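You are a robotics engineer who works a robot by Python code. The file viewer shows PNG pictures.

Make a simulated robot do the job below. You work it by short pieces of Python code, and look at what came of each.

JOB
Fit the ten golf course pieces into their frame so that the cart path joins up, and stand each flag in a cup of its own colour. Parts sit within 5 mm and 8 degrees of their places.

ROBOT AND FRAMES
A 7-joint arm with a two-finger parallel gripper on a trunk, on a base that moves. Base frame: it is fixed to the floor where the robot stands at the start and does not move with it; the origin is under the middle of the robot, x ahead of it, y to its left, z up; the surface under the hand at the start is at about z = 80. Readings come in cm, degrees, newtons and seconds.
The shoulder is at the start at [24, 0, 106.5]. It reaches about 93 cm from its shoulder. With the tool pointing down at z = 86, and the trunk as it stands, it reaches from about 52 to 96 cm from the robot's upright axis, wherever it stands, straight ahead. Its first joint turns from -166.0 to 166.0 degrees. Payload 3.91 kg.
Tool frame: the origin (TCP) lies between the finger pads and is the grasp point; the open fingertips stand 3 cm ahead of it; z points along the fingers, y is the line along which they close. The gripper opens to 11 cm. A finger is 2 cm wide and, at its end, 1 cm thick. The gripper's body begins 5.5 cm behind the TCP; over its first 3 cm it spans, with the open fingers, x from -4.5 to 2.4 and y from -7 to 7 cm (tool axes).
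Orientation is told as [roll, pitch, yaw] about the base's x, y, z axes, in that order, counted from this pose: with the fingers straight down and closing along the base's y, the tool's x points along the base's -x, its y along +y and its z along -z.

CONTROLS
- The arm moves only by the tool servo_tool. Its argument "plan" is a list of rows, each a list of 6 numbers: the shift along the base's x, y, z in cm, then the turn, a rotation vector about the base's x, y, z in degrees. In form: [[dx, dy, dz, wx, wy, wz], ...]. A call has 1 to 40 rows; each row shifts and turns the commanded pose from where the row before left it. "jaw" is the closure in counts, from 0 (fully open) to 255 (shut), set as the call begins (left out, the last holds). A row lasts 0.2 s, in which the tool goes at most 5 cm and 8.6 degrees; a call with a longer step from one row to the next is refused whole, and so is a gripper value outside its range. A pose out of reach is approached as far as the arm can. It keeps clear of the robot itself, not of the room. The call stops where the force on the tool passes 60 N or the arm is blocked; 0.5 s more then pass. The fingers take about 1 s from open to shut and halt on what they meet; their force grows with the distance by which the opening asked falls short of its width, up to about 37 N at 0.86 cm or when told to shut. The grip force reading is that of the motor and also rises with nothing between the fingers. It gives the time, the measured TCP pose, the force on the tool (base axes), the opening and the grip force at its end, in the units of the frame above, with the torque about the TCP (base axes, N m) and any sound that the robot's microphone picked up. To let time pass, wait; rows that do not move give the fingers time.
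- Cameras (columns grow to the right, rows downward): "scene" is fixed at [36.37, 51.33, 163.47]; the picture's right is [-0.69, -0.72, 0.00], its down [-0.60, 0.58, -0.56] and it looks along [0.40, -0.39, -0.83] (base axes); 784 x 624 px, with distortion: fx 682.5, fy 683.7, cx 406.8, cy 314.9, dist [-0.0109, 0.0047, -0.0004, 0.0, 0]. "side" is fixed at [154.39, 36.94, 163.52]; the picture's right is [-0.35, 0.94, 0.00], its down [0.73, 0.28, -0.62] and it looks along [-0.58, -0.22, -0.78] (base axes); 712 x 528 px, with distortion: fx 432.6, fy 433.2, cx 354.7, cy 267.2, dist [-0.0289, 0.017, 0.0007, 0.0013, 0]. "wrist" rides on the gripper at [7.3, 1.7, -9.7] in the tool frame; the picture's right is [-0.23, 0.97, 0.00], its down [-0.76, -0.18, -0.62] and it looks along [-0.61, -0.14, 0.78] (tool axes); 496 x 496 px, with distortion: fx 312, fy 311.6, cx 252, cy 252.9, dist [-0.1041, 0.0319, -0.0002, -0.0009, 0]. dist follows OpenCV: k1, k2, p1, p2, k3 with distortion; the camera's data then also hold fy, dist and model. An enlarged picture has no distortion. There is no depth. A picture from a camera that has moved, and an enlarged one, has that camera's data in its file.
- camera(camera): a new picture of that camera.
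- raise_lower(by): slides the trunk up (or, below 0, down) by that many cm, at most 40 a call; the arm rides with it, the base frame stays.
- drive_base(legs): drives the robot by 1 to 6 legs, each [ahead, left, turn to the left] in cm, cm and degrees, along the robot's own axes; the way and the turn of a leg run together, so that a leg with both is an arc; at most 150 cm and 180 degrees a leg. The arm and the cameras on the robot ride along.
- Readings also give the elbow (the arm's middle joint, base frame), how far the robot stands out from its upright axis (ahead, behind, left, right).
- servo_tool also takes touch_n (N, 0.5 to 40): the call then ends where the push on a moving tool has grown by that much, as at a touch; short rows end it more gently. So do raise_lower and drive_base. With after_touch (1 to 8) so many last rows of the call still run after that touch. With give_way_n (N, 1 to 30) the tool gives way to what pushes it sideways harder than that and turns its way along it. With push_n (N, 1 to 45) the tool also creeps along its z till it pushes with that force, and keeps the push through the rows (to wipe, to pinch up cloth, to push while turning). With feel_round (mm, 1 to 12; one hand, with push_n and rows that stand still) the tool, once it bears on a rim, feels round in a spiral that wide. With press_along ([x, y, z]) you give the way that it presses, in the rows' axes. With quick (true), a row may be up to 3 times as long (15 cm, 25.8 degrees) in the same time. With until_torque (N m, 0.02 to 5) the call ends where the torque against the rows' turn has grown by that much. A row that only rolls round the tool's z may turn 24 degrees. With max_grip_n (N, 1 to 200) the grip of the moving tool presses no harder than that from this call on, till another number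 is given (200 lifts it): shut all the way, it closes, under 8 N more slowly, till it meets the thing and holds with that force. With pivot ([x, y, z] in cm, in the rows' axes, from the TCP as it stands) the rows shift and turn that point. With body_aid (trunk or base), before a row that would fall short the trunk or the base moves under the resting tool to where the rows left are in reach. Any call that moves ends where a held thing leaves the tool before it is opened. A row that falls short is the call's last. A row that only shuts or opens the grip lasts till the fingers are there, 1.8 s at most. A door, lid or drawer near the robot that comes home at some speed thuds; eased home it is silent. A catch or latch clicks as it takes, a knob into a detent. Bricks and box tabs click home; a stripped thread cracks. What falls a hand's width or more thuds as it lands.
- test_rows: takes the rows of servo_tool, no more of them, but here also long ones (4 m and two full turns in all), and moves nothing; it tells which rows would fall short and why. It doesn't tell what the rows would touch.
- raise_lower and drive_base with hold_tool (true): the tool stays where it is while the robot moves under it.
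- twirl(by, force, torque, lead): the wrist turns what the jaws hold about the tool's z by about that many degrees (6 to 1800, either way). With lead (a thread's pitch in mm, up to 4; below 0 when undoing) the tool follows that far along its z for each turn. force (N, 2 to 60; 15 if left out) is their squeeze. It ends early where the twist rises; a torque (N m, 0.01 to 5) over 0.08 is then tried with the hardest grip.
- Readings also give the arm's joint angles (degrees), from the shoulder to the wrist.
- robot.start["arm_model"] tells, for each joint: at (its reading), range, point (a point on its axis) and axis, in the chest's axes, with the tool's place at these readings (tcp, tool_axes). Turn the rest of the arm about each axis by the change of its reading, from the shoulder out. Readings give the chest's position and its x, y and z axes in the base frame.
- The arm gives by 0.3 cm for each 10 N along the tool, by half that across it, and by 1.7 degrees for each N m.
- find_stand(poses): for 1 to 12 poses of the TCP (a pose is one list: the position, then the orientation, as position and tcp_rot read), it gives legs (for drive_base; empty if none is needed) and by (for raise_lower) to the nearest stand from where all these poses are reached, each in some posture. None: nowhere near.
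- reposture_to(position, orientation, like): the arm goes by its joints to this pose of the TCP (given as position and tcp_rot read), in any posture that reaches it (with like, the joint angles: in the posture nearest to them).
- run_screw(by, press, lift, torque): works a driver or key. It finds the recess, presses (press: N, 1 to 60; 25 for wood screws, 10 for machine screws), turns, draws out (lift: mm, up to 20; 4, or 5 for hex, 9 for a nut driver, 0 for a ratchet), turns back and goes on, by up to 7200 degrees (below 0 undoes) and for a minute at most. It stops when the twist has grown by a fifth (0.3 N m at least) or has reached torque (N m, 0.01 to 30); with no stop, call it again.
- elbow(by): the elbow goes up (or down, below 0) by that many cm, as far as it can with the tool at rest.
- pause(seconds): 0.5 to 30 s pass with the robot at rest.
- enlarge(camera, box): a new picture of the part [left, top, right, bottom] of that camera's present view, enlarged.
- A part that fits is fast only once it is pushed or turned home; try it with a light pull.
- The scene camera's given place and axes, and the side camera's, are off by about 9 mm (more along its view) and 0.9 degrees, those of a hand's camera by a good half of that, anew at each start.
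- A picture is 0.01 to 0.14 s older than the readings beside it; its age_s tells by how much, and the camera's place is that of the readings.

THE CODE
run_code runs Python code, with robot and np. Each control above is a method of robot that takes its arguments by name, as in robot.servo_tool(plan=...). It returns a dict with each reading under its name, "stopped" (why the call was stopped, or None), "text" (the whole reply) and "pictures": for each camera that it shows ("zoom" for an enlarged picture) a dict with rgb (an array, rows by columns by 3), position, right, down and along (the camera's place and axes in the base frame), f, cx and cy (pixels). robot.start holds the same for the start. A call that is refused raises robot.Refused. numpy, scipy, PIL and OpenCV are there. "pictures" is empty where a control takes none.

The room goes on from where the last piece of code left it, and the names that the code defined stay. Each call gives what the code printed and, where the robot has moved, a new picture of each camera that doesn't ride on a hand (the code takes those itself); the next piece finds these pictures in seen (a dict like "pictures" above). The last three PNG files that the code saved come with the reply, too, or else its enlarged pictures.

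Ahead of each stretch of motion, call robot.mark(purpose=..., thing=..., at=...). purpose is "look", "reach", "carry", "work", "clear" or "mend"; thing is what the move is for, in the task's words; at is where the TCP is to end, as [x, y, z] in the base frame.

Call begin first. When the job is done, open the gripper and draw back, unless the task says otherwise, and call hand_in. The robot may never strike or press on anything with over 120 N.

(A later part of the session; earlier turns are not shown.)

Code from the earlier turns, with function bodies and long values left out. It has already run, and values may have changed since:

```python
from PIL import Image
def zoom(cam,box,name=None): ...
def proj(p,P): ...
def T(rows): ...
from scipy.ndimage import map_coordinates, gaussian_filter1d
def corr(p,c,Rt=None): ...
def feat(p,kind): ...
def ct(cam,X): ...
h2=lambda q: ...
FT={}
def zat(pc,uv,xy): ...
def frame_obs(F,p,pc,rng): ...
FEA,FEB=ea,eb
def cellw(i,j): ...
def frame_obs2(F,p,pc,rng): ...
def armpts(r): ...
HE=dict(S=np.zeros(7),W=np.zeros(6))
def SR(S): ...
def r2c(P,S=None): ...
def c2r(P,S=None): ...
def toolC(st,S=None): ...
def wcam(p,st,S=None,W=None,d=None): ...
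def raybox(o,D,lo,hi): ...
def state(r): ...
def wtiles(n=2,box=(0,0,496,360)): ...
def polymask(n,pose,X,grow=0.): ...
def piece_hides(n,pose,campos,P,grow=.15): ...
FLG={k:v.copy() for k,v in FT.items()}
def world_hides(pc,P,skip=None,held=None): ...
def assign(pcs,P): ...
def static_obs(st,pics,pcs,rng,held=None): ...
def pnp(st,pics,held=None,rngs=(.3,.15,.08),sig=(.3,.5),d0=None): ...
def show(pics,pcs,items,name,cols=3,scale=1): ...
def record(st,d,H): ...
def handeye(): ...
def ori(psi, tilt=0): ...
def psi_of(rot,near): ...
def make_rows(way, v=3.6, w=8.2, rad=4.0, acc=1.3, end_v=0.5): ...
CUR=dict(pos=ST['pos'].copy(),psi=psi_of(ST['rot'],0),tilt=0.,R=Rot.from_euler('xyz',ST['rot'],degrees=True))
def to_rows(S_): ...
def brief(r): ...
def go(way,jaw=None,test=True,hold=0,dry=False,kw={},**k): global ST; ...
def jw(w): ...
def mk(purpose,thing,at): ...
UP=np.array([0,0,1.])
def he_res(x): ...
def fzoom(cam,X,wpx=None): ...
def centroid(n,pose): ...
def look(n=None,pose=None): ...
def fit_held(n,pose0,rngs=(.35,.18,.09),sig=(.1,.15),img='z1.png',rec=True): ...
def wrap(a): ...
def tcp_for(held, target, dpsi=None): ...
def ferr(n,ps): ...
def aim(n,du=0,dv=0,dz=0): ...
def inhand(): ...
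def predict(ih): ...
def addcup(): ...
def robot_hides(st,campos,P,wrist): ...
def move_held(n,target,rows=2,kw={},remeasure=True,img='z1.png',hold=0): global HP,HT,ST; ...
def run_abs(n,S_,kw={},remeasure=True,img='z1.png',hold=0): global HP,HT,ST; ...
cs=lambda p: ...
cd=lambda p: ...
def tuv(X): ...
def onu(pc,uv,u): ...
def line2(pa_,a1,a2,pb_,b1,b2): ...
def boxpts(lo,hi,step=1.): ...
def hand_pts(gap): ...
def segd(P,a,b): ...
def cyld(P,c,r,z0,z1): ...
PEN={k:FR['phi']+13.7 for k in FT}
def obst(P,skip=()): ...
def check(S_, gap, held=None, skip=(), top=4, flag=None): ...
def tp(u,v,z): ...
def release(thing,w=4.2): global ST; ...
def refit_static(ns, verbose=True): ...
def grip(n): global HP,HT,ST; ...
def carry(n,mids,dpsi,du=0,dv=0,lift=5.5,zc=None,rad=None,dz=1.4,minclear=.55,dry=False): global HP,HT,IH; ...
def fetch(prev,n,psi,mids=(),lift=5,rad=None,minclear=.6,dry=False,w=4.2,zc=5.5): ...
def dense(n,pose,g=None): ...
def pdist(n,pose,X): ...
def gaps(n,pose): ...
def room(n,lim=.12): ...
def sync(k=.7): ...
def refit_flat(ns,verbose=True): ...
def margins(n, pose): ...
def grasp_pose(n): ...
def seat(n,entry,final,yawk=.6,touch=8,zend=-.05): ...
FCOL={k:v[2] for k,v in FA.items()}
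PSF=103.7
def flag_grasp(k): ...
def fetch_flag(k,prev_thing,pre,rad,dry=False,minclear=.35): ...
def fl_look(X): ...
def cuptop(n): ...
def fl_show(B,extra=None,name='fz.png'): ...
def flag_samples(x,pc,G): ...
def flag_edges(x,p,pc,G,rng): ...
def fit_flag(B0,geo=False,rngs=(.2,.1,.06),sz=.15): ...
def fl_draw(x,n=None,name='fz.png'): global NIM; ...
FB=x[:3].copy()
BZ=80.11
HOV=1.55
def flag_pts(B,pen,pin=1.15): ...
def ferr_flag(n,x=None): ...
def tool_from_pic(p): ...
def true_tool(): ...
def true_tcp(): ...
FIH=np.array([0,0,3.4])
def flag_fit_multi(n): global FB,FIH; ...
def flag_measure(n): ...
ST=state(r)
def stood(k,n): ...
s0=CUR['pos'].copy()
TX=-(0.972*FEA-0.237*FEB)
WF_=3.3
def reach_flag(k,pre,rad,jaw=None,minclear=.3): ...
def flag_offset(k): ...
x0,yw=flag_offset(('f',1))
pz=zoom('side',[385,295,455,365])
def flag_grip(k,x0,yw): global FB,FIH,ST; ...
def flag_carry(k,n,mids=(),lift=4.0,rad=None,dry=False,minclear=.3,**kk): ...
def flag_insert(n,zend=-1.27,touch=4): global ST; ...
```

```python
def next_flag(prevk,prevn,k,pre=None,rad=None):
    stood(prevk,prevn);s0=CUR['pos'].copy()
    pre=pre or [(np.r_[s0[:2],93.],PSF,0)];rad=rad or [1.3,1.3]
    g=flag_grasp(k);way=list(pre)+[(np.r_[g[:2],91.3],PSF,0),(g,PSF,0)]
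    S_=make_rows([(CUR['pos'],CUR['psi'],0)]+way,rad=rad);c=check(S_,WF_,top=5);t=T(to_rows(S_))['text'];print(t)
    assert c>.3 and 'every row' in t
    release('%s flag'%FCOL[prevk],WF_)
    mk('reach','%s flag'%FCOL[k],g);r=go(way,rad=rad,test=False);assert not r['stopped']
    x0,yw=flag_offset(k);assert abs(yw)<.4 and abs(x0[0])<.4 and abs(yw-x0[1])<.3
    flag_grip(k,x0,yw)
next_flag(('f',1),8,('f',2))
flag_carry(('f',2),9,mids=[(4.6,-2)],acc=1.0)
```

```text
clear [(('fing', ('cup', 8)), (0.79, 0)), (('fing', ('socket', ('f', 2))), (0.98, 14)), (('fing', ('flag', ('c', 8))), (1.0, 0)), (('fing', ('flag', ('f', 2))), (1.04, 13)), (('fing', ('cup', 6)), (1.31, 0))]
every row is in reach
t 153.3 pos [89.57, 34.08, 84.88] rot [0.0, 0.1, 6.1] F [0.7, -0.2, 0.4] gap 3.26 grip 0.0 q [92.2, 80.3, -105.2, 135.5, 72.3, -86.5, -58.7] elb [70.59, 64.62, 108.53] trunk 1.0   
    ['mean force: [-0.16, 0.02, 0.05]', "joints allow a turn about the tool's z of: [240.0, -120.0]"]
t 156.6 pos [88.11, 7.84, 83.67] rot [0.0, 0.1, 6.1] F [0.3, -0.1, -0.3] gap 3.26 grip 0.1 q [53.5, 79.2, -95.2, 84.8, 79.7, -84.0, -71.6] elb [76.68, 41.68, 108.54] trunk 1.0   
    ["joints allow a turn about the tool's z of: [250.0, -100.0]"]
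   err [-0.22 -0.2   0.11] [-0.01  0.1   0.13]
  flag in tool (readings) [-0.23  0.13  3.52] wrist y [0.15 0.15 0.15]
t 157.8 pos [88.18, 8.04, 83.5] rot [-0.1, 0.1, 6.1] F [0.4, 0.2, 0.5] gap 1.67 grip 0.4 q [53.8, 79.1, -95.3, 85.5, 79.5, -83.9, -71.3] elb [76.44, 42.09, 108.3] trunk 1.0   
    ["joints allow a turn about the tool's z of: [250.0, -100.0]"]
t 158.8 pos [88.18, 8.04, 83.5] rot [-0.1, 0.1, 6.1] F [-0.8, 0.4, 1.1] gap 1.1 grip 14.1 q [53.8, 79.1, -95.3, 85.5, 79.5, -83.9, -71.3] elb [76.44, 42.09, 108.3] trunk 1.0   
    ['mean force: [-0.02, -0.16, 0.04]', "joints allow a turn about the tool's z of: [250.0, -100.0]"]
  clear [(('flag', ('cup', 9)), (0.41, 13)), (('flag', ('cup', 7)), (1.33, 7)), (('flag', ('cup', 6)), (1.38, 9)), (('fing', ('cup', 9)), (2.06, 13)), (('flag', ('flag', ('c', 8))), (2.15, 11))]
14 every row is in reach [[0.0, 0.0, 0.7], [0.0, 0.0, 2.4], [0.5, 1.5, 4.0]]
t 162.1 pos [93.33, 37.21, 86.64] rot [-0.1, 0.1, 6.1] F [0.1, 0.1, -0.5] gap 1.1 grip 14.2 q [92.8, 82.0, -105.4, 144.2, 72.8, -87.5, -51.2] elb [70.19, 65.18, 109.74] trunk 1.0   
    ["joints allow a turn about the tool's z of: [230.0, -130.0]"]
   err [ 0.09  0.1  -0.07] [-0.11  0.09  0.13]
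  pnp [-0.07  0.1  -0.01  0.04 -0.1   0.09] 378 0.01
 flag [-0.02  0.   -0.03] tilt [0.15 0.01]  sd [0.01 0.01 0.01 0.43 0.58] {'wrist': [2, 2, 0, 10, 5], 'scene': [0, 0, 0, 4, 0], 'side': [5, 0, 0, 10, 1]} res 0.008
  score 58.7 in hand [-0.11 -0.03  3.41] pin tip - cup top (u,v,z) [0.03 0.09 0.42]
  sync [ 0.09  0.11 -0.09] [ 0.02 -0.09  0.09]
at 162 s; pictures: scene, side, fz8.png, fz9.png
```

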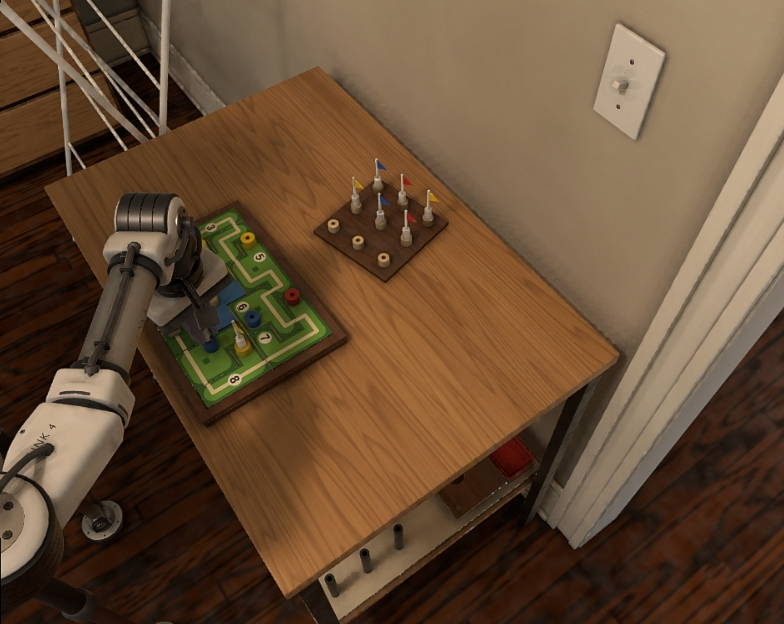

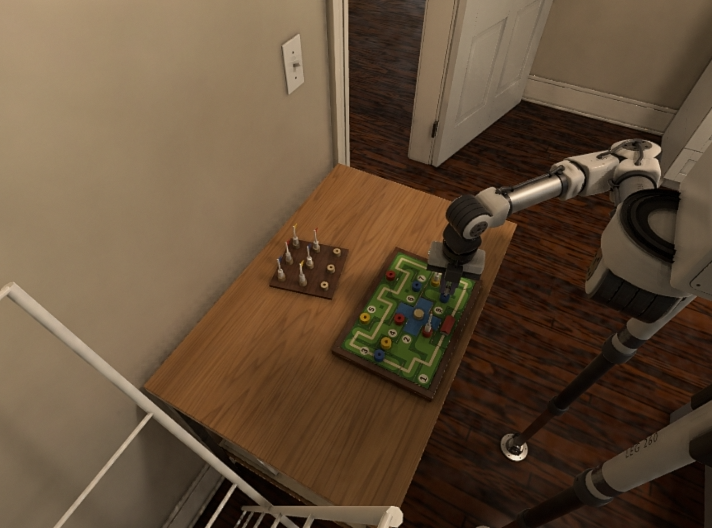

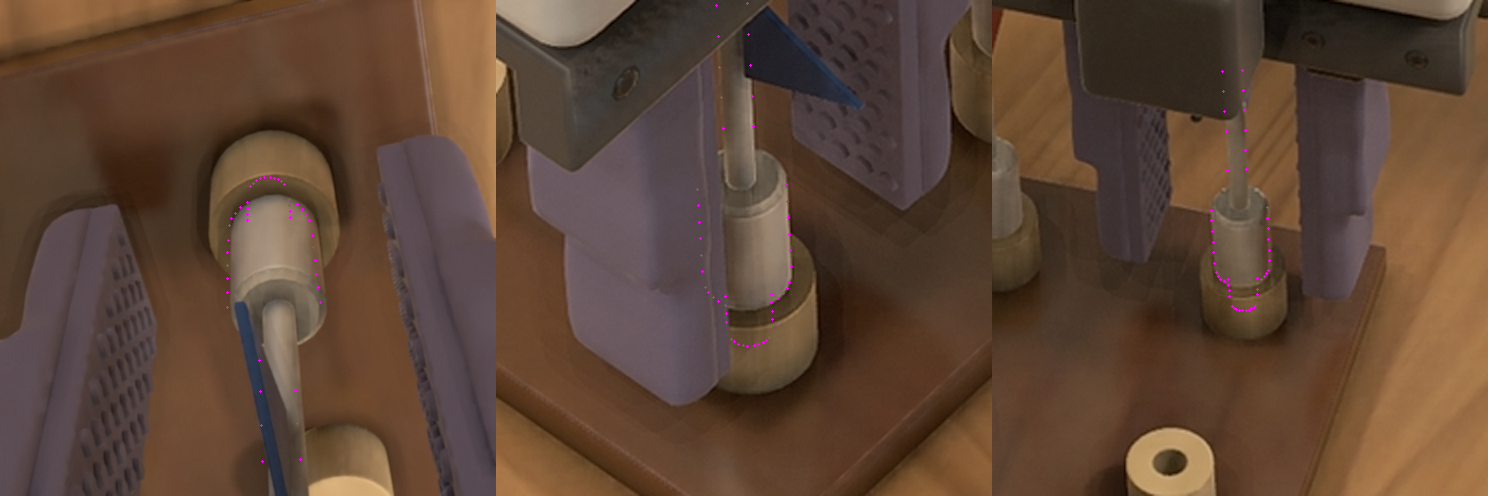

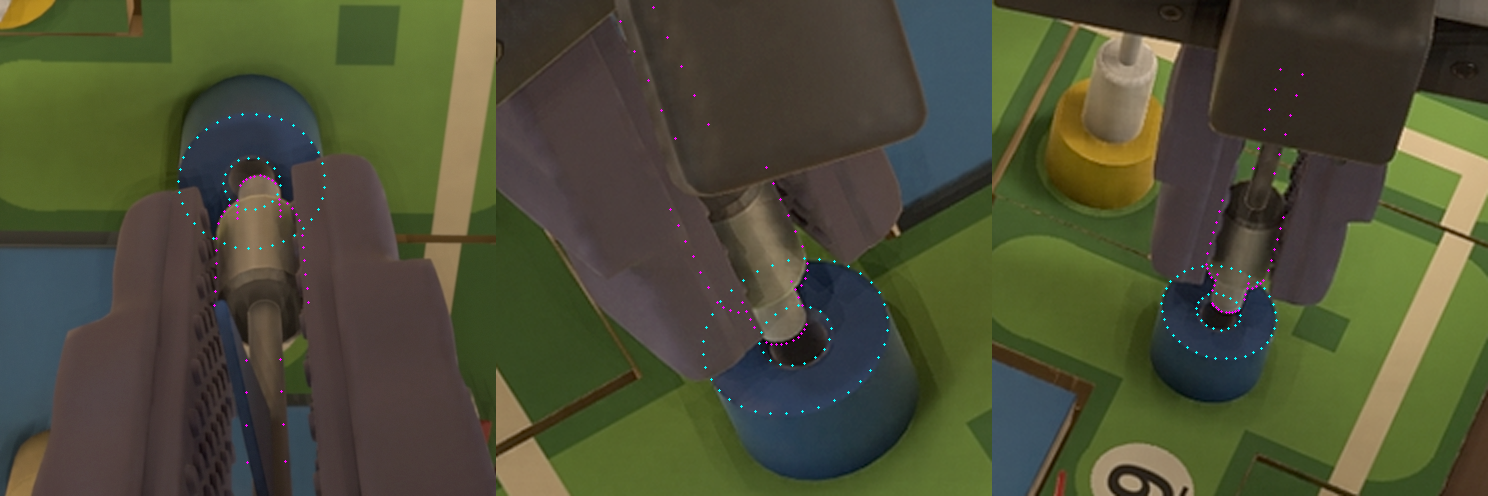

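```python
r=flag_insert(9)
e=ferr_flag(9);assert e[2]<-1.05 and np.hypot(e[0],e[1])<.2
next_flag(('f',2),9,('m',1))
flag_carry(('m',1),6,acc=1.0)
```

```text
t 163.8 pos [93.36, 36.97, 84.84] rot [-0.1, 0.1, 6.1] F [0.3, 0.3, 0.5] gap 1.1 grip 14.0 q [92.6, 81.0, -108.2, 143.1, 69.9, -86.5, -51.4] elb [70.62, 65.03, 109.09] trunk 1.0   
    ["joints allow a turn about the tool's z of: [230.0, -130.0]"]
  pin tip (rigid in hand) [ 0.04 -0.04 -1.21]
  sync [-0.01  0.    0.02] [-0.02 -0.03 -0.01]
  clear [(('fing', ('cup', 9)), (0.86, 0)), (('fing', ('socket', ('m', 1))), (0.98, 16)), (('fing', ('flag', ('m', 1))), (1.04, 15)), (('fing', ('flag', ('c', 9))), (1.05, 1)), (('fing', ('flag', ('b', 1))), (1.86, 16))]
every row is in reach
t 164.5 pos [93.36, 36.97, 84.84] rot [-0.1, 0.1, 6.1] F [0.1, 0.0, 0.4] gap 3.27 grip 0.0 q [92.6, 81.0, -108.2, 143.1, 69.9, -86.5, -51.4] elb [70.62, 65.03, 109.09] trunk 1.0   
    ['mean force: [-0.11, -0.36, 0.04]', "joints allow a turn about the tool's z of: [230.0, -130.0]"]
t 168.3 pos [94.47, 3.13, 83.45] rot [0.0, 0.0, 5.5] F [0.4, -0.7, 0.4] gap 3.27 grip 0.1 q [41.9, 79.1, -94.4, 76.2, 80.4, -83.2, -68.2] elb [81.23, 36.42, 108.82] trunk 1.0   
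    ["joints allow a turn about the tool's z of: [260.0, -100.0]"]
   err [ 0.07 -0.02 -0.11] [ 0.    0.   -0.47]
  flag in tool (readings) [0.07 0.05 3.34] wrist y [0.1 0.1 0.1]
t 169.5 pos [94.36, 3.21, 83.43] rot [0.0, 0.0, 5.5] F [-0.1, -0.3, 0.3] gap 1.47 grip 0.6 q [42.1, 79.0, -94.4, 76.5, 80.3, -83.3, -68.1] elb [81.24, 36.48, 108.92] trunk 1.0   
    ["joints allow a turn about the tool's z of: [260.0, -100.0]"]
t 170.0 pos [94.38, 3.22, 83.43] rot [0.0, 0.0, 5.5] F [0.3, -0.2, -1.1] gap 1.05 grip 14.3 q [42.1, 79.0, -94.4, 76.5, 80.3, -83.3, -68.1] elb [81.24, 36.48, 108.92] trunk 1.0   
    ['mean force: [0.47, -0.14, -0.24]', "joints allow a turn about the tool's z of: [260.0, -100.0]"]
  clear [(('flag', ('cup', 6)), (0.33, 12)), (('flag', ('cup', 7)), (1.3, 8)), (('fing', ('cup', 6)), (1.87, 12)), (('fing', ('flag', ('m', 0))), (1.88, 2)), (('fing', ('flag', ('c', 8))), (2.2, 12))]
13 every row is in reach [[0.0, 0.0, 0.7], [-0.0, 0.0, 2.4], [-0.1, 1.7, 4.0]]
t 172.9 pos [92.9, 30.16, 86.59] rot [0.0, 0.0, 5.5] F [0.0, -0.1, -0.8] gap 1.05 grip 14.1 q [82.0, 82.1, -102.0, 132.8, 76.0, -86.7, -51.4] elb [70.57, 58.29, 109.83] trunk 1.0   
    ["joints allow a turn about the tool's z of: [230.0, -120.0]"]
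   err [ 0.17 -0.06  0.07] [ 0.    0.   -0.47]
  pnp [ 0.1  -0.   -0.    0.05 -0.19  0.04] 333 0.009
 flag [ 0.  0. -0.] tilt [0.14 0.15]  sd [0.01 0.01 0.01 0.46 0.54] {'wrist': [2, 1, 0, 10, 5], 'scene': [3, 3, 0, 9, 4], 'side': [5, 0, 0, 9, 0]} res 0.007
  score 74.2 in hand [ 0.08 -0.01  3.32] pin tip - cup top (u,v,z) [-0.15 -0.    0.4 ]
  sync [ 0.16 -0.04 -0.  ] [ 0.02 -0.07 -0.39]
at 173 s; pictures: scene, side, fz10.png, fz11.png, fz12.png
```

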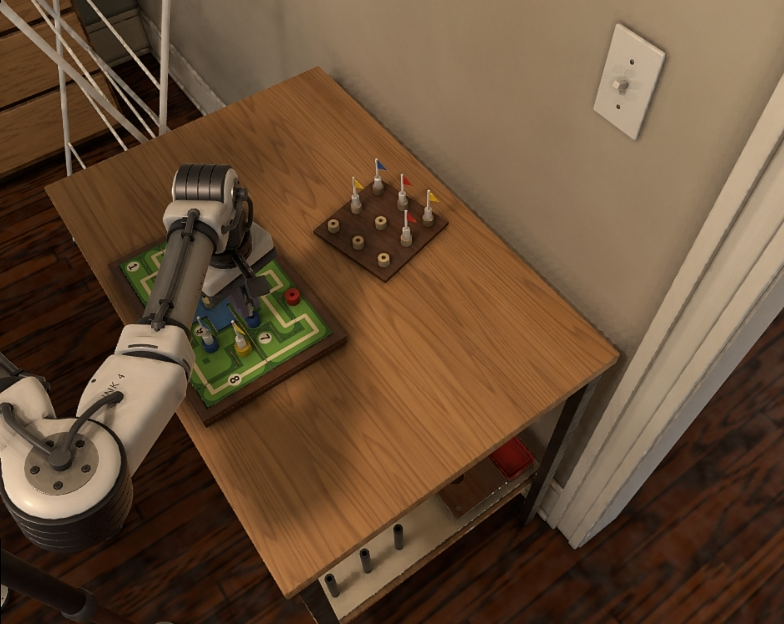

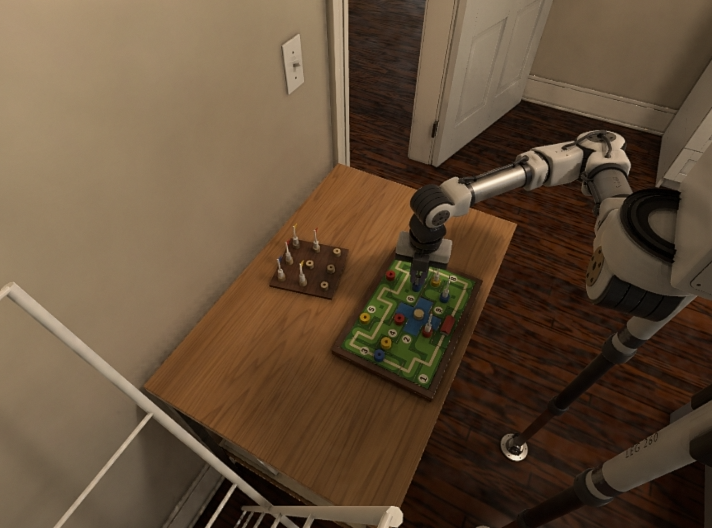

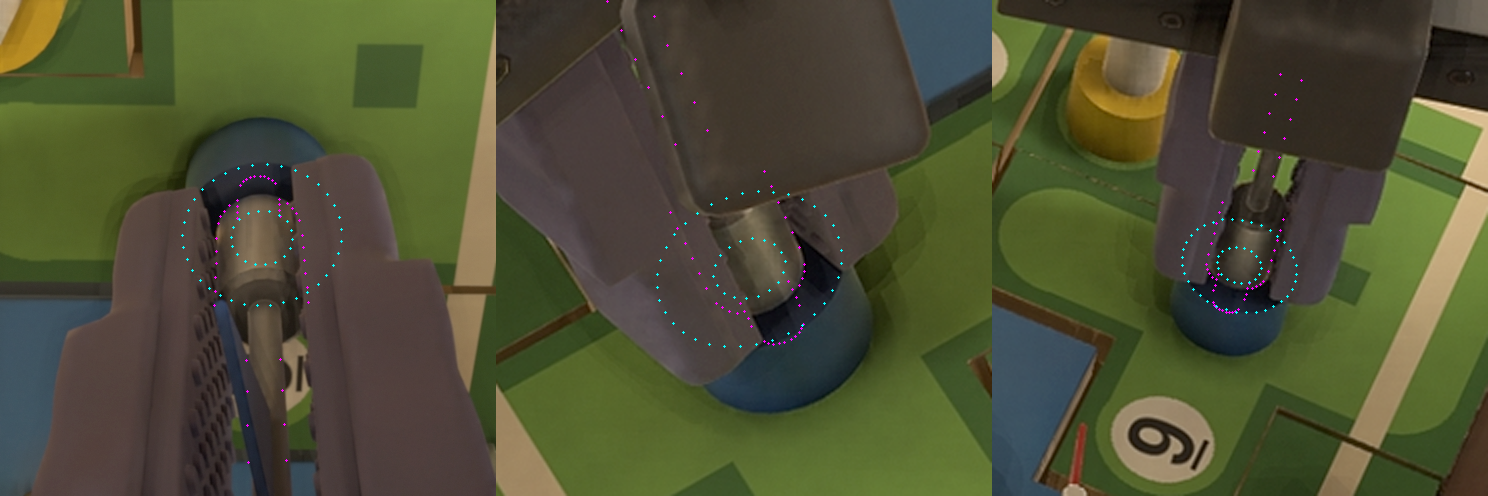

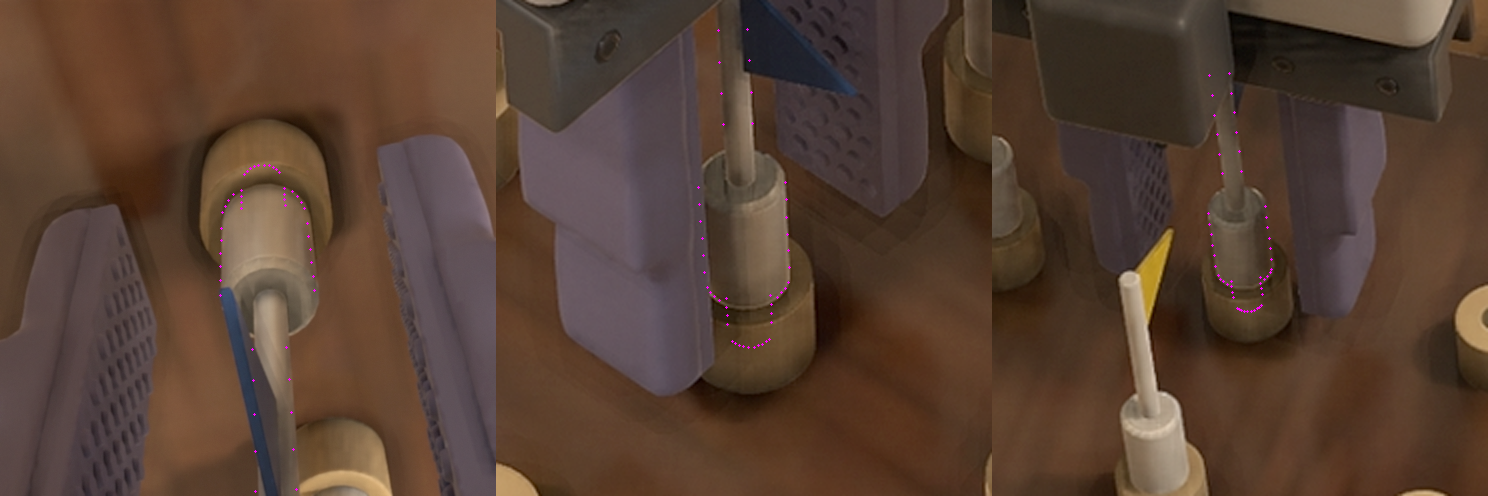

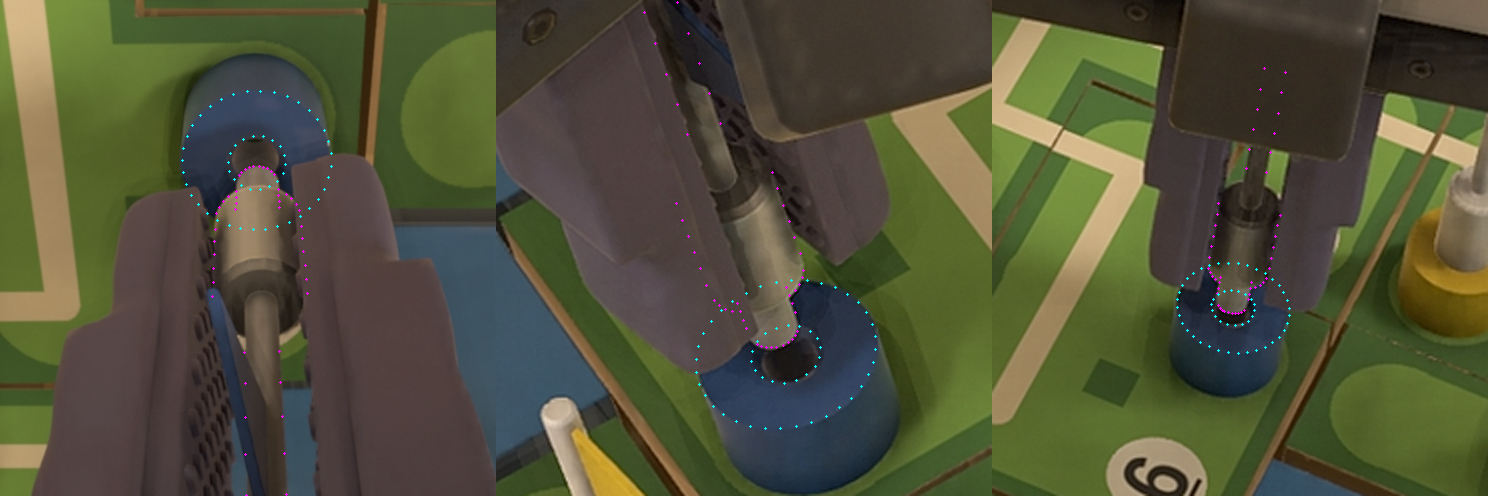

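```python
r=flag_insert(6)
e=ferr_flag(6);assert e[2]<-1.05 and np.hypot(e[0],e[1])<.2
next_flag(('m',1),6,('m',2))
flag_carry(('m',2),4,acc=1.0)
```

```text
t 174.6 pos [92.68, 30.22, 84.94] rot [0.0, 0.0, 5.5] F [0.5, -0.1, -0.1] gap 1.05 grip 13.6 q [82.1, 81.0, -104.2, 131.9, 73.8, -85.6, -52.0] elb [70.49, 58.55, 109.22] trunk 1.0   
    ["joints allow a turn about the tool's z of: [230.0, -120.0]"]
  pin tip (rigid in hand) [ 0.05 -0.06 -1.17]
  sync [-0.01 -0.06  0.1 ] [ 0.   -0.   -0.17]
  clear [(('fing', ('cup', 6)), (0.8, 0)), (('fing', ('socket', ('m', 2))), (0.98, 14)), (('fing', ('flag', ('c', 6))), (1.02, 1)), (('fing', ('flag', ('m', 2))), (1.04, 13)), (('fing', ('cup', 8)), (1.29, 0))]
every row is in reach
t 175.4 pos [92.68, 30.22, 84.94] rot [0.0, 0.0, 5.5] F [-0.3, 0.0, 0.6] gap 3.3 grip 0.0 q [82.1, 81.0, -104.2, 131.9, 73.8, -85.6, -52.0] elb [70.47, 58.58, 109.18] trunk 1.0   
    ['mean force: [0.01, -0.09, 0.21]', "joints allow a turn about the tool's z of: [230.0, -120.0]"]
t 178.7 pos [88.78, 2.42, 83.41] rot [0.1, -0.1, 6.1] F [0.6, -0.2, -0.9] gap 3.3 grip 0.1 q [44.1, 79.9, -94.0, 70.8, 81.8, -82.9, -76.4] elb [80.22, 37.23, 108.8] trunk 1.0   
    ["joints allow a turn about the tool's z of: [250.0, -90.0]"]
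   err [-0.13 -0.14 -0.15] [ 0.11 -0.09  0.13]
  flag in tool (readings) [-0.13  0.09  3.35] wrist y [0.07 0.07 0.07]
t 180.7 pos [88.82, 2.62, 83.51] rot [0.1, -0.1, 6.1] F [0.1, 0.6, 0.9] gap 1.12 grip 14.6 q [44.1, 79.9, -94.0, 70.8, 81.8, -83.0, -76.4] elb [80.22, 37.23, 108.8] trunk 1.0   
    ["joints allow a turn about the tool's z of: [250.0, -90.0]"]
  clear [(('flag', ('cup', 4)), (0.34, 13)), (('fing', ('cup', 4)), (1.88, 13)), (('fing', ('cup', 0)), (2.51, 13)), (('fing', ('flag', ('b', 2))), (2.89, 0)), (('body', ('flag', ('b', 2))), (2.97, 0))]
14 every row is in reach [[0.0, 0.0, 0.7], [0.0, 0.0, 2.4], [0.7, 1.4, 4.0]]
t 184.0 pos [102.74, 29.11, 86.65] rot [0.1, -0.1, 6.1] F [-0.2, -0.6, -0.4] gap 1.12 grip 14.6 q [66.9, 80.3, -102.2, 135.1, 74.6, -88.4, -34.5] elb [72.63, 49.17, 109.08] trunk 1.0   
    ["joints allow a turn about the tool's z of: [210.0, -140.0]"]
   err [0.02 0.13 0.12] [ 0.11 -0.09  0.13]
  pnp [ 0.08 -0.09  0.05  0.03  0.   -0.06] 311 0.012
 flag [-0.  0.  0.] tilt [ 0.64 -0.13]  sd [0.01 0.01 0.01 0.33 0.47] {'wrist': [2, 2, 0, 10, 5], 'scene': [3, 3, 1, 10, 4], 'side': [4, 0, 0, 10, 5]} res 0.006
  score 82.7 in hand [-0.08  0.    3.44] pin tip - cup top (u,v,z) [0.08 0.14 0.4 ]
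  sync [-0.01  0.11  0.11] [ 0.18 -0.08  0.05]
at 184 s; pictures: scene, side, fz13.png, fz14.png, fz15.png
```

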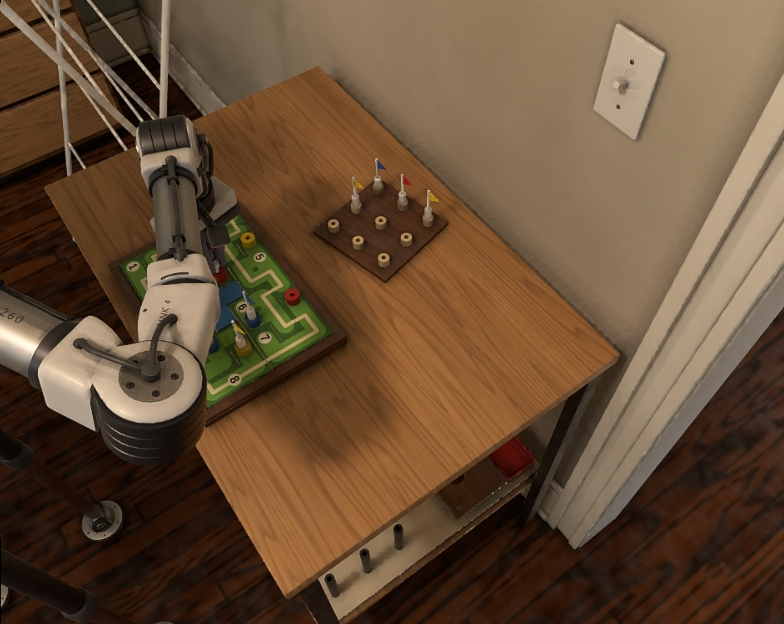

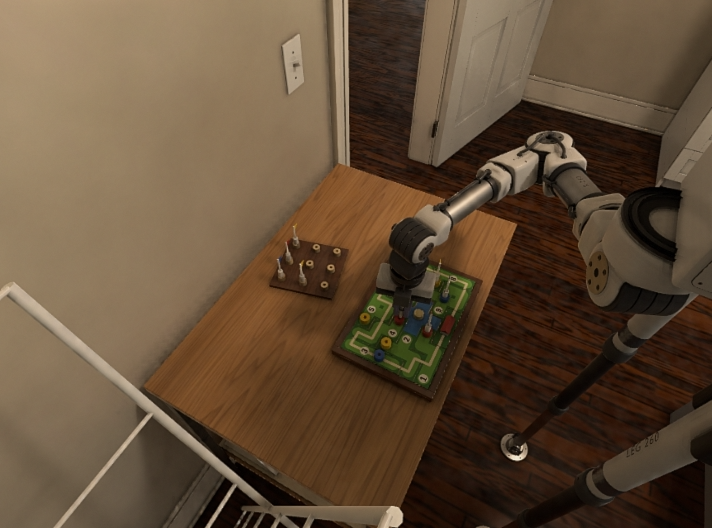

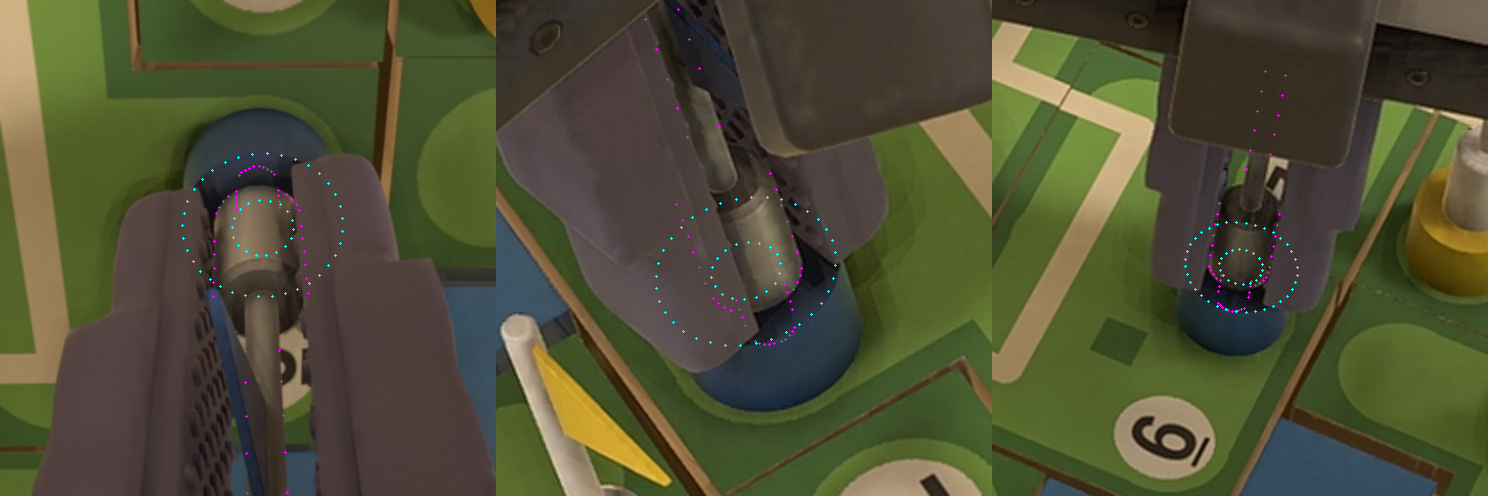

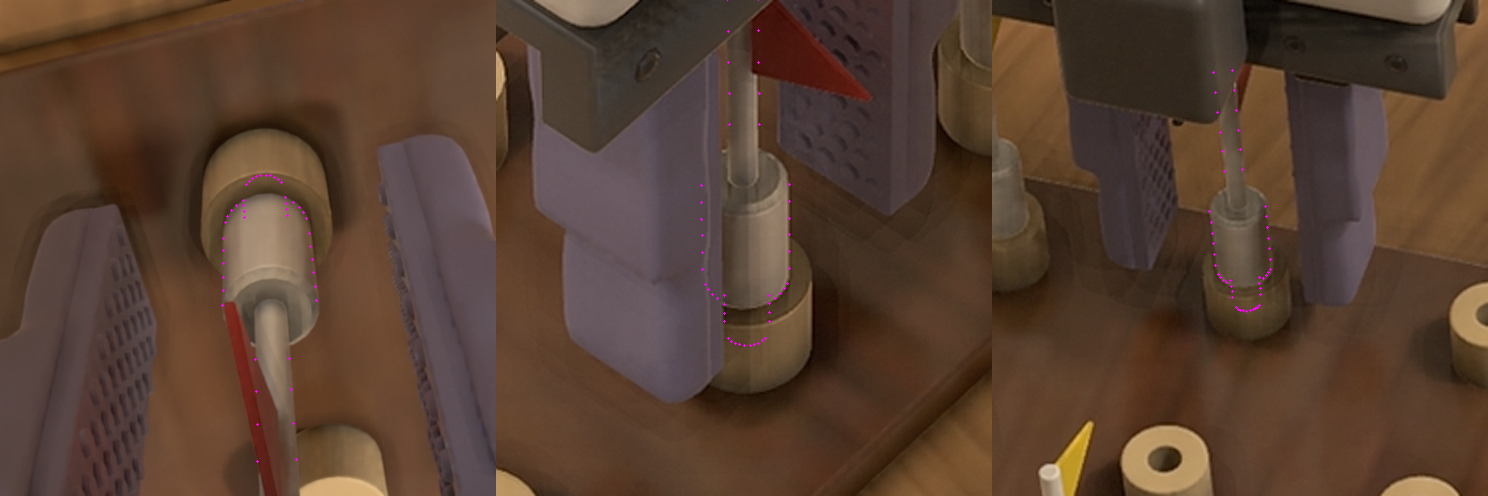

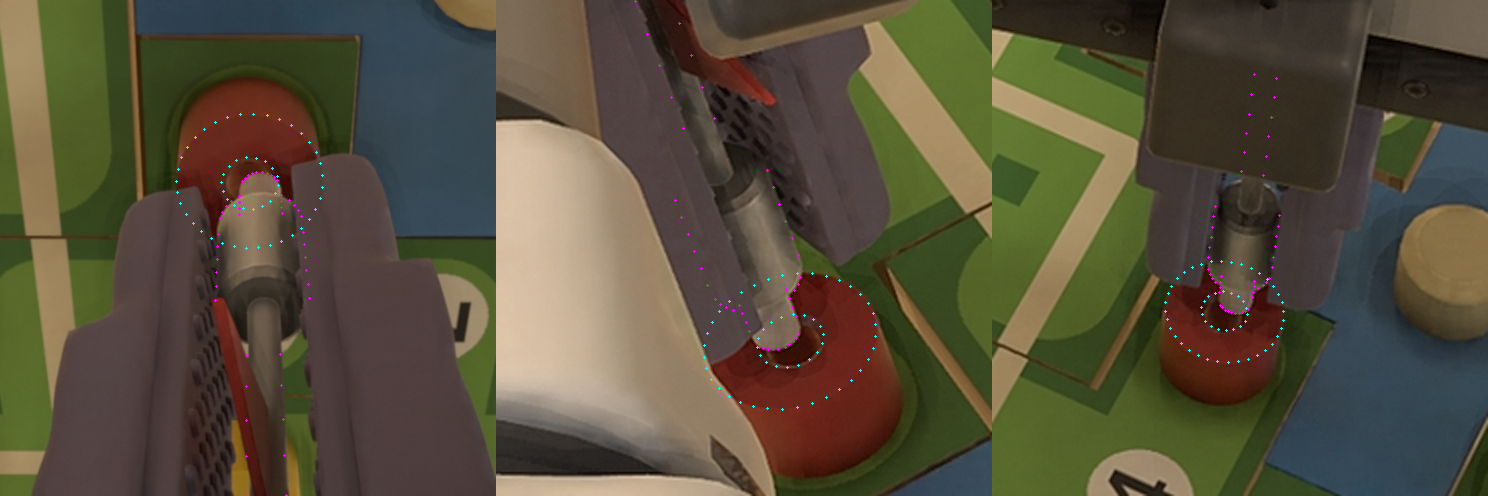

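```python
def flag_insert(n,zend=-1.27,touch=4,k=.8):
    global ST
    e=ferr_flag(n);lat=-k*(e[0]*FEA+e[1]*FEB);s0=CUR['pos'].copy()
    zs=[min(e[2]-.05,.3),.08,-.25,-.62,-.95,-1.13,zend] if e[2]>.2 else np.linspace(e[2],zend,6)[1:]
    S_=np.array([np.r_[s0+lat+UP*(z-e[2]),CUR['psi'],0] for z in zs])
    r=robot.servo_tool(plan=to_rows(S_),touch_n=touch);ST=state(r);brief(r)
    CUR.update(pos=S_[-1,:3].copy(),R=ori(CUR['psi']))
    t,Rt=toolC(ST);fl_look(t+Rt@FIH+UP*.5);d,H,nr,e=pnp(ST,ST['wp'],sig=(.1,.15));ST['d']=d
    t,Rt=true_tool();x=np.r_[t+Rt@FIH,0,0];ST['fx']=x;fl_draw(x,n);print('  pin tip (rigid in hand)',ferr_flag(n));sync(1. if r['stopped'] else .7)
    e=ferr_flag(n);assert e[2]<-1.05 and np.hypot(e[0],e[1])<.2
    return r
r=flag_insert(4)
next_flag(('m',2),4,('m',0))
flag_carry(('m',0),2,acc=1.0)
```

```text
t 186.2 pos [102.65, 28.9, 85.05] rot [0.0, -0.1, 6.1] F [0.0, 0.3, 0.0] gap 1.12 grip 15.1 q [66.6, 79.2, -104.5, 134.0, 72.2, -87.3, -34.8] elb [72.83, 49.26, 108.36] trunk 0.8 STOP stopped in row 7: the force on the tool changed by as much as was asked; the commanded pose now lies on the row's line, as far along as the tool got 
    ["joints allow a turn about the tool's z of: [220.0, -140.0]", "stopped in row 7: the force on the tool changed by as much as was asked; the commanded pose now lies on the row's line, as far along as the tool got"]
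  pin tip (rigid in hand) [-0.01  0.01 -1.2 ]
  sync [0.03 0.02 0.09] [ 0.14 -0.02  0.01]
  clear [(('fing', ('cup', 4)), (0.88, 0)), (('fing', ('socket', ('m', 0))), (0.98, 14)), (('fing', ('flag', ('m', 0))), (1.04, 13)), (('fing', ('flag', ('c', 4))), (1.04, 1)), (('fing', ('cup', 0)), (1.12, 0))]
every row is in reach
t 186.9 pos [102.65, 28.9, 85.05] rot [0.0, -0.1, 6.1] F [-0.2, 0.1, 0.6] gap 3.31 grip 0.0 q [66.6, 79.2, -104.5, 134.0, 72.2, -87.3, -34.8] elb [72.83, 49.26, 108.36] trunk 0.8   
    ['mean force: [-0.26, -0.06, 0.04]', "joints allow a turn about the tool's z of: [220.0, -140.0]"]
t 190.2 pos [99.91, 3.8, 83.65] rot [0.1, -0.1, 6.2] F [-0.1, -0.3, -0.1] gap 3.31 grip 0.1 q [39.1, 78.5, -94.3, 80.5, 79.4, -84.0, -61.6] elb [82.48, 34.76, 108.93] trunk 0.8   
    ["joints allow a turn about the tool's z of: [240.0, -110.0]"]
   err [0.06 0.05 0.09] [ 0.11 -0.09  0.23]
  flag in tool (readings) [ 0.07 -0.01  3.57] wrist y [-0.09 -0.08 -0.09]
t 192.2 pos [99.91, 3.8, 83.66] rot [0.0, -0.1, 6.2] F [0.4, 0.1, 0.6] gap 1.09 grip 14.8 q [39.1, 78.5, -94.3, 80.6, 79.4, -84.0, -61.6] elb [82.58, 35.15, 108.64] trunk 0.8   
    ['mean force: [-0.01, 0.02, 0.09]', "joints allow a turn about the tool's z of: [240.0, -110.0]"]
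  clear [(('flag', ('cup', 2)), (0.43, 12)), (('flag', ('cup', 5)), (1.31, 8)), (('flag', ('cup', 3)), (2.02, 12)), (('fing', ('cup', 2)), (2.11, 12)), (('fing', ('cup', 3)), (2.4, 12))]
13 every row is in reach [[0.0, 0.0, 0.7], [0.0, 0.0, 2.4], [0.6, 1.4, 4.0]]
t 195.1 pos [109.42, 28.01, 86.62] rot [0.0, -0.1, 6.1] F [-0.4, 0.6, -0.9] gap 1.09 grip 15.2 q [54.6, 78.1, -100.7, 133.2, 74.0, -90.4, -24.4] elb [76.42, 42.85, 108.01] trunk 0.8   
    ["joints allow a turn about the tool's z of: [200.0, -150.0]"]
   err [-0.19 -0.06 -0.14] [ 0.01 -0.1   0.13]
  pnp [ 0.12 -0.09  0.05  0.15  0.15 -0.05] 298 0.012
 flag [0. 0. 0.] tilt [-0.22  0.03]  sd [0.01 0.01 0.01 0.49 0.5 ] {'wrist': [2, 1, 0, 10, 6], 'scene': [0, 0, 0, 0, 0], 'side': [4, 0, 0, 10, 5]} res 0.002
  score 53.2 in hand [ 0.04 -0.02  3.54] pin tip - cup top (u,v,z) [ 0.07 -0.08  0.36]
  sync [-0.1  -0.07 -0.07] [0.05 0.1  0.03]
at 195 s; pictures: scene, side, fz16.png, fz17.png, fz18.png
```

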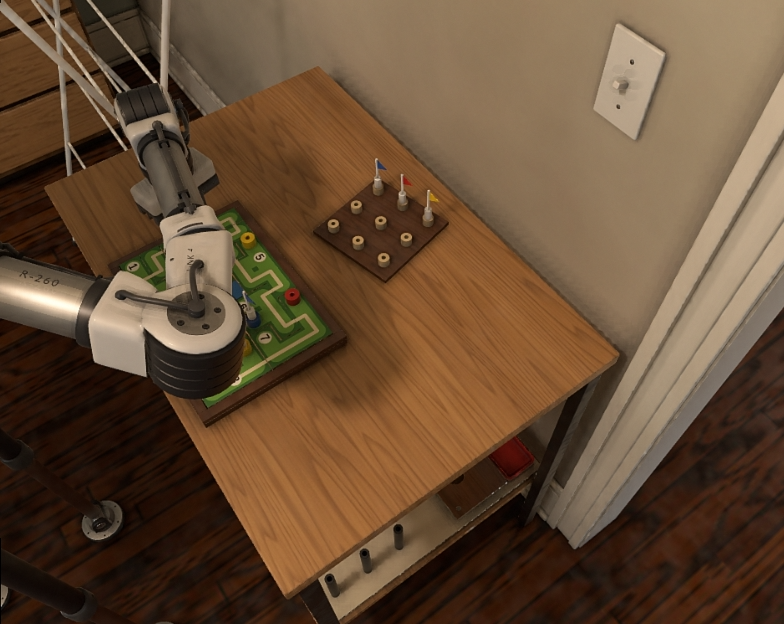

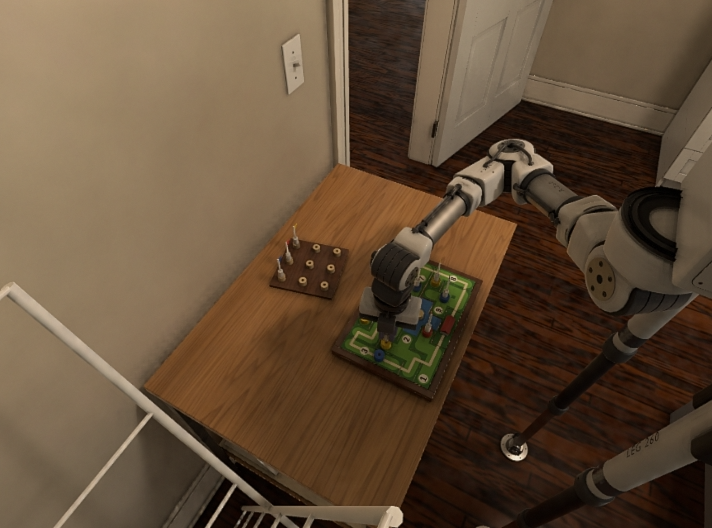

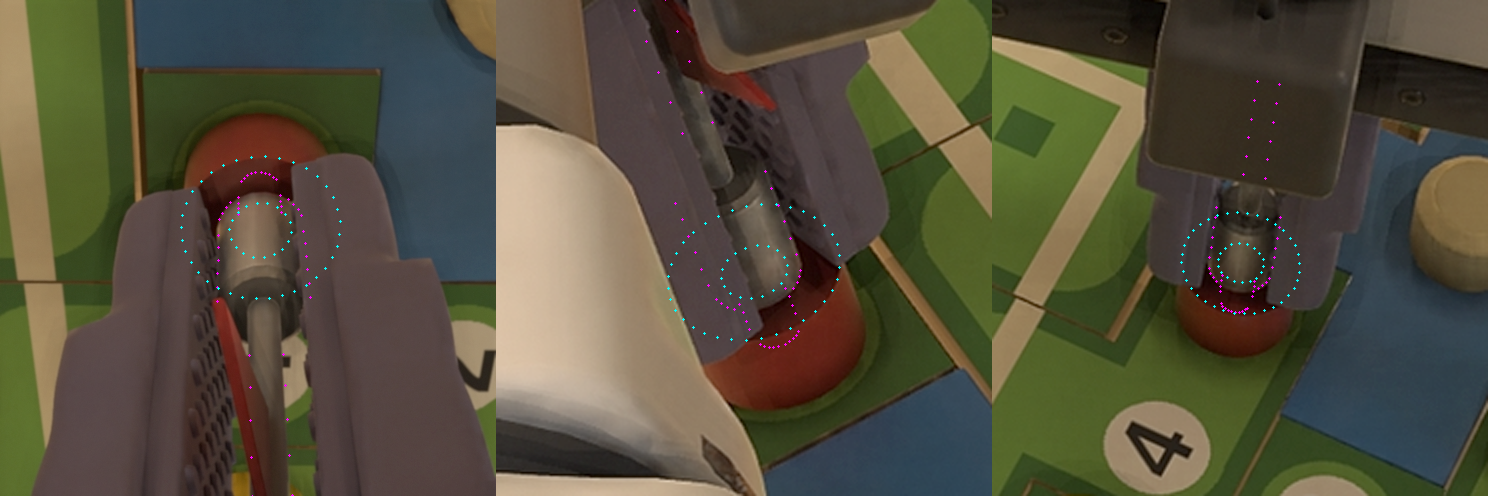

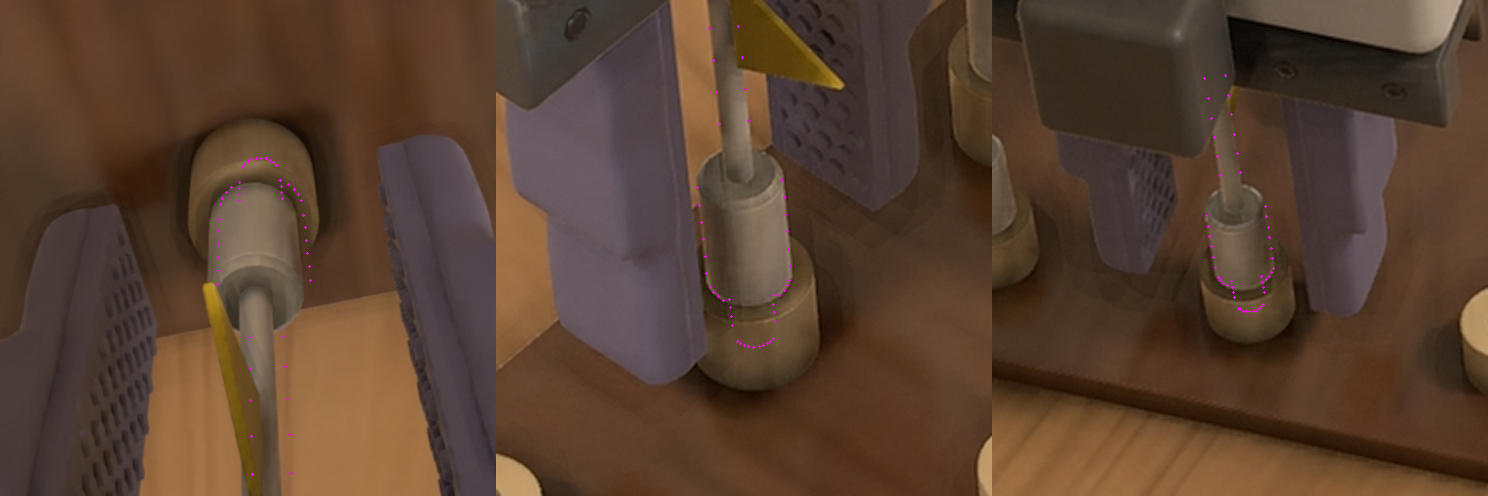

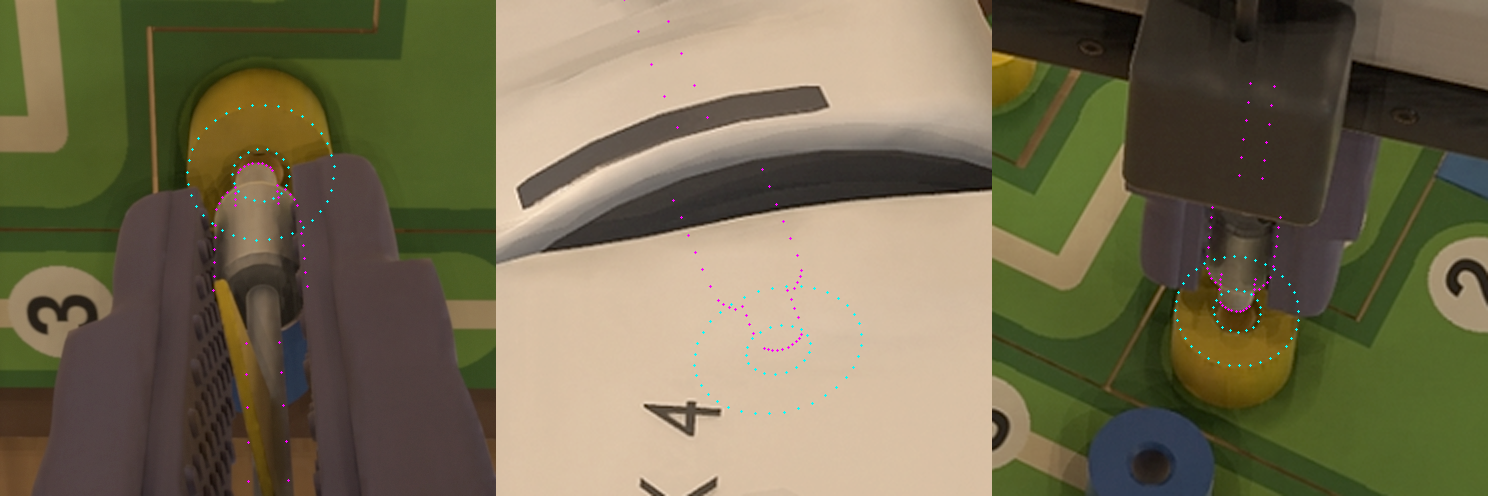

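```python
r=flag_insert(2)
next_flag(('m',0),2,('b',0))
flag_carry(('b',0),3,mids=[(-14.6,-8)],acc=1.0)
```

```text
t 197.0 pos [109.5, 28.13, 85.04] rot [0.0, -0.1, 6.2] F [-0.6, -0.4, 1.4] gap 1.09 grip 14.7 q [54.6, 77.0, -103.0, 132.5, 71.8, -89.4, -24.6] elb [76.59, 42.8, 107.05] trunk 0.8   
    ["joints allow a turn about the tool's z of: [210.0, -150.0]"]
  pin tip (rigid in hand) [-0.03  0.01 -1.17]
  sync [ 0.01 -0.01  0.07] [0.1  0.11 0.02]
  clear [(('fing', ('socket', ('b', 0))), (0.98, 15)), (('fing', ('cup', 2)), (0.98, 0)), (('fing', ('flag', ('c', 2))), (1.02, 0)), (('fing', ('flag', ('b', 0))), (1.04, 14)), (('fing', ('cup', 3)), (1.5, 0))]
every row is in reach
t 197.7 pos [109.5, 28.13, 85.04] rot [0.0, -0.1, 6.2] F [0.2, -0.4, 0.3] gap 3.3 grip 0.1 q [54.6, 77.0, -103.0, 132.5, 71.8, -89.4, -24.6] elb [76.59, 42.8, 107.05] trunk 0.8   
    ['mean force: [-0.5, -0.15, 0.3]', "joints allow a turn about the tool's z of: [210.0, -150.0]"]
t 201.3 pos [100.31, -1.64, 83.53] rot [0.0, -0.1, 6.2] F [1.0, -0.3, 0.5] gap 3.3 grip 0.1 q [29.7, 78.7, -91.8, 64.1, 80.7, -83.5, -69.0] elb [87.11, 31.67, 108.62] trunk 0.8   
    ["joints allow a turn about the tool's z of: [240.0, -100.0]"]
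   err [-0.13  0.09 -0.03] [ 0.01 -0.1   0.23]
  flag in tool (readings) [-0.1  -0.17  3.43] wrist y [-0.11 -0.11 -0.11]
t 203.2 pos [100.47, -1.74, 83.66] rot [0.0, -0.1, 6.2] F [0.1, 1.0, -0.3] gap 1.1 grip 15.0 q [29.6, 78.7, -91.7, 64.0, 80.6, -83.6, -69.0] elb [87.11, 31.67, 108.62] trunk 0.8   
    ["joints allow a turn about the tool's z of: [240.0, -100.0]"]
  clear [(('flag', ('cup', 3)), (0.37, 13)), (('flag', ('flag', ('c', 2))), (1.1, 13)), (('fing', ('flag', ('c', 2))), (1.59, 13)), (('fing', ('cup', 3)), (1.96, 13)), (('flag', ('cup', 2)), (1.99, 13))]
14 every row is in reach [[0.0, 0.0, 0.8], [0.0, 0.0, 2.6], [0.9, 1.7, 4.0]]
t 206.4 pos [112.92, 27.53, 86.72] rot [0.0, -0.1, 6.2] F [0.1, 0.5, 0.0] gap 1.1 grip 15.6 q [48.5, 76.8, -100.2, 131.4, 73.5, -91.1, -20.2] elb [78.8, 39.8, 107.54] trunk 0.8   
    ["joints allow a turn about the tool's z of: [200.0, -150.0]"]
   err [ 0.1  -0.03  0.11] [ 0.01 -0.1   0.23]
  pnp [ 0.14 -0.03  0.03  0.11  0.15  0.02] 260 0.008
 flag [ 0.   -0.    0.01] tilt [ 0.57 -0.03]  sd [0.01 0.01 0.03 0.53 0.59] {'wrist': [0, 2, 0, 0, 4], 'scene': [0, 0, 0, 0, 0], 'side': [2, 0, 0, 10, 4]} res 0.002
  score 51.8 in hand [-0.01 -0.01  3.51] pin tip - cup top (u,v,z) [0.02 0.02 0.27]
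  sync [ 0.07  0.   -0.03] [0.07 0.1  0.04]
at 206 s; pictures: scene, side, fz19.png, fz20.png, fz21.png
```

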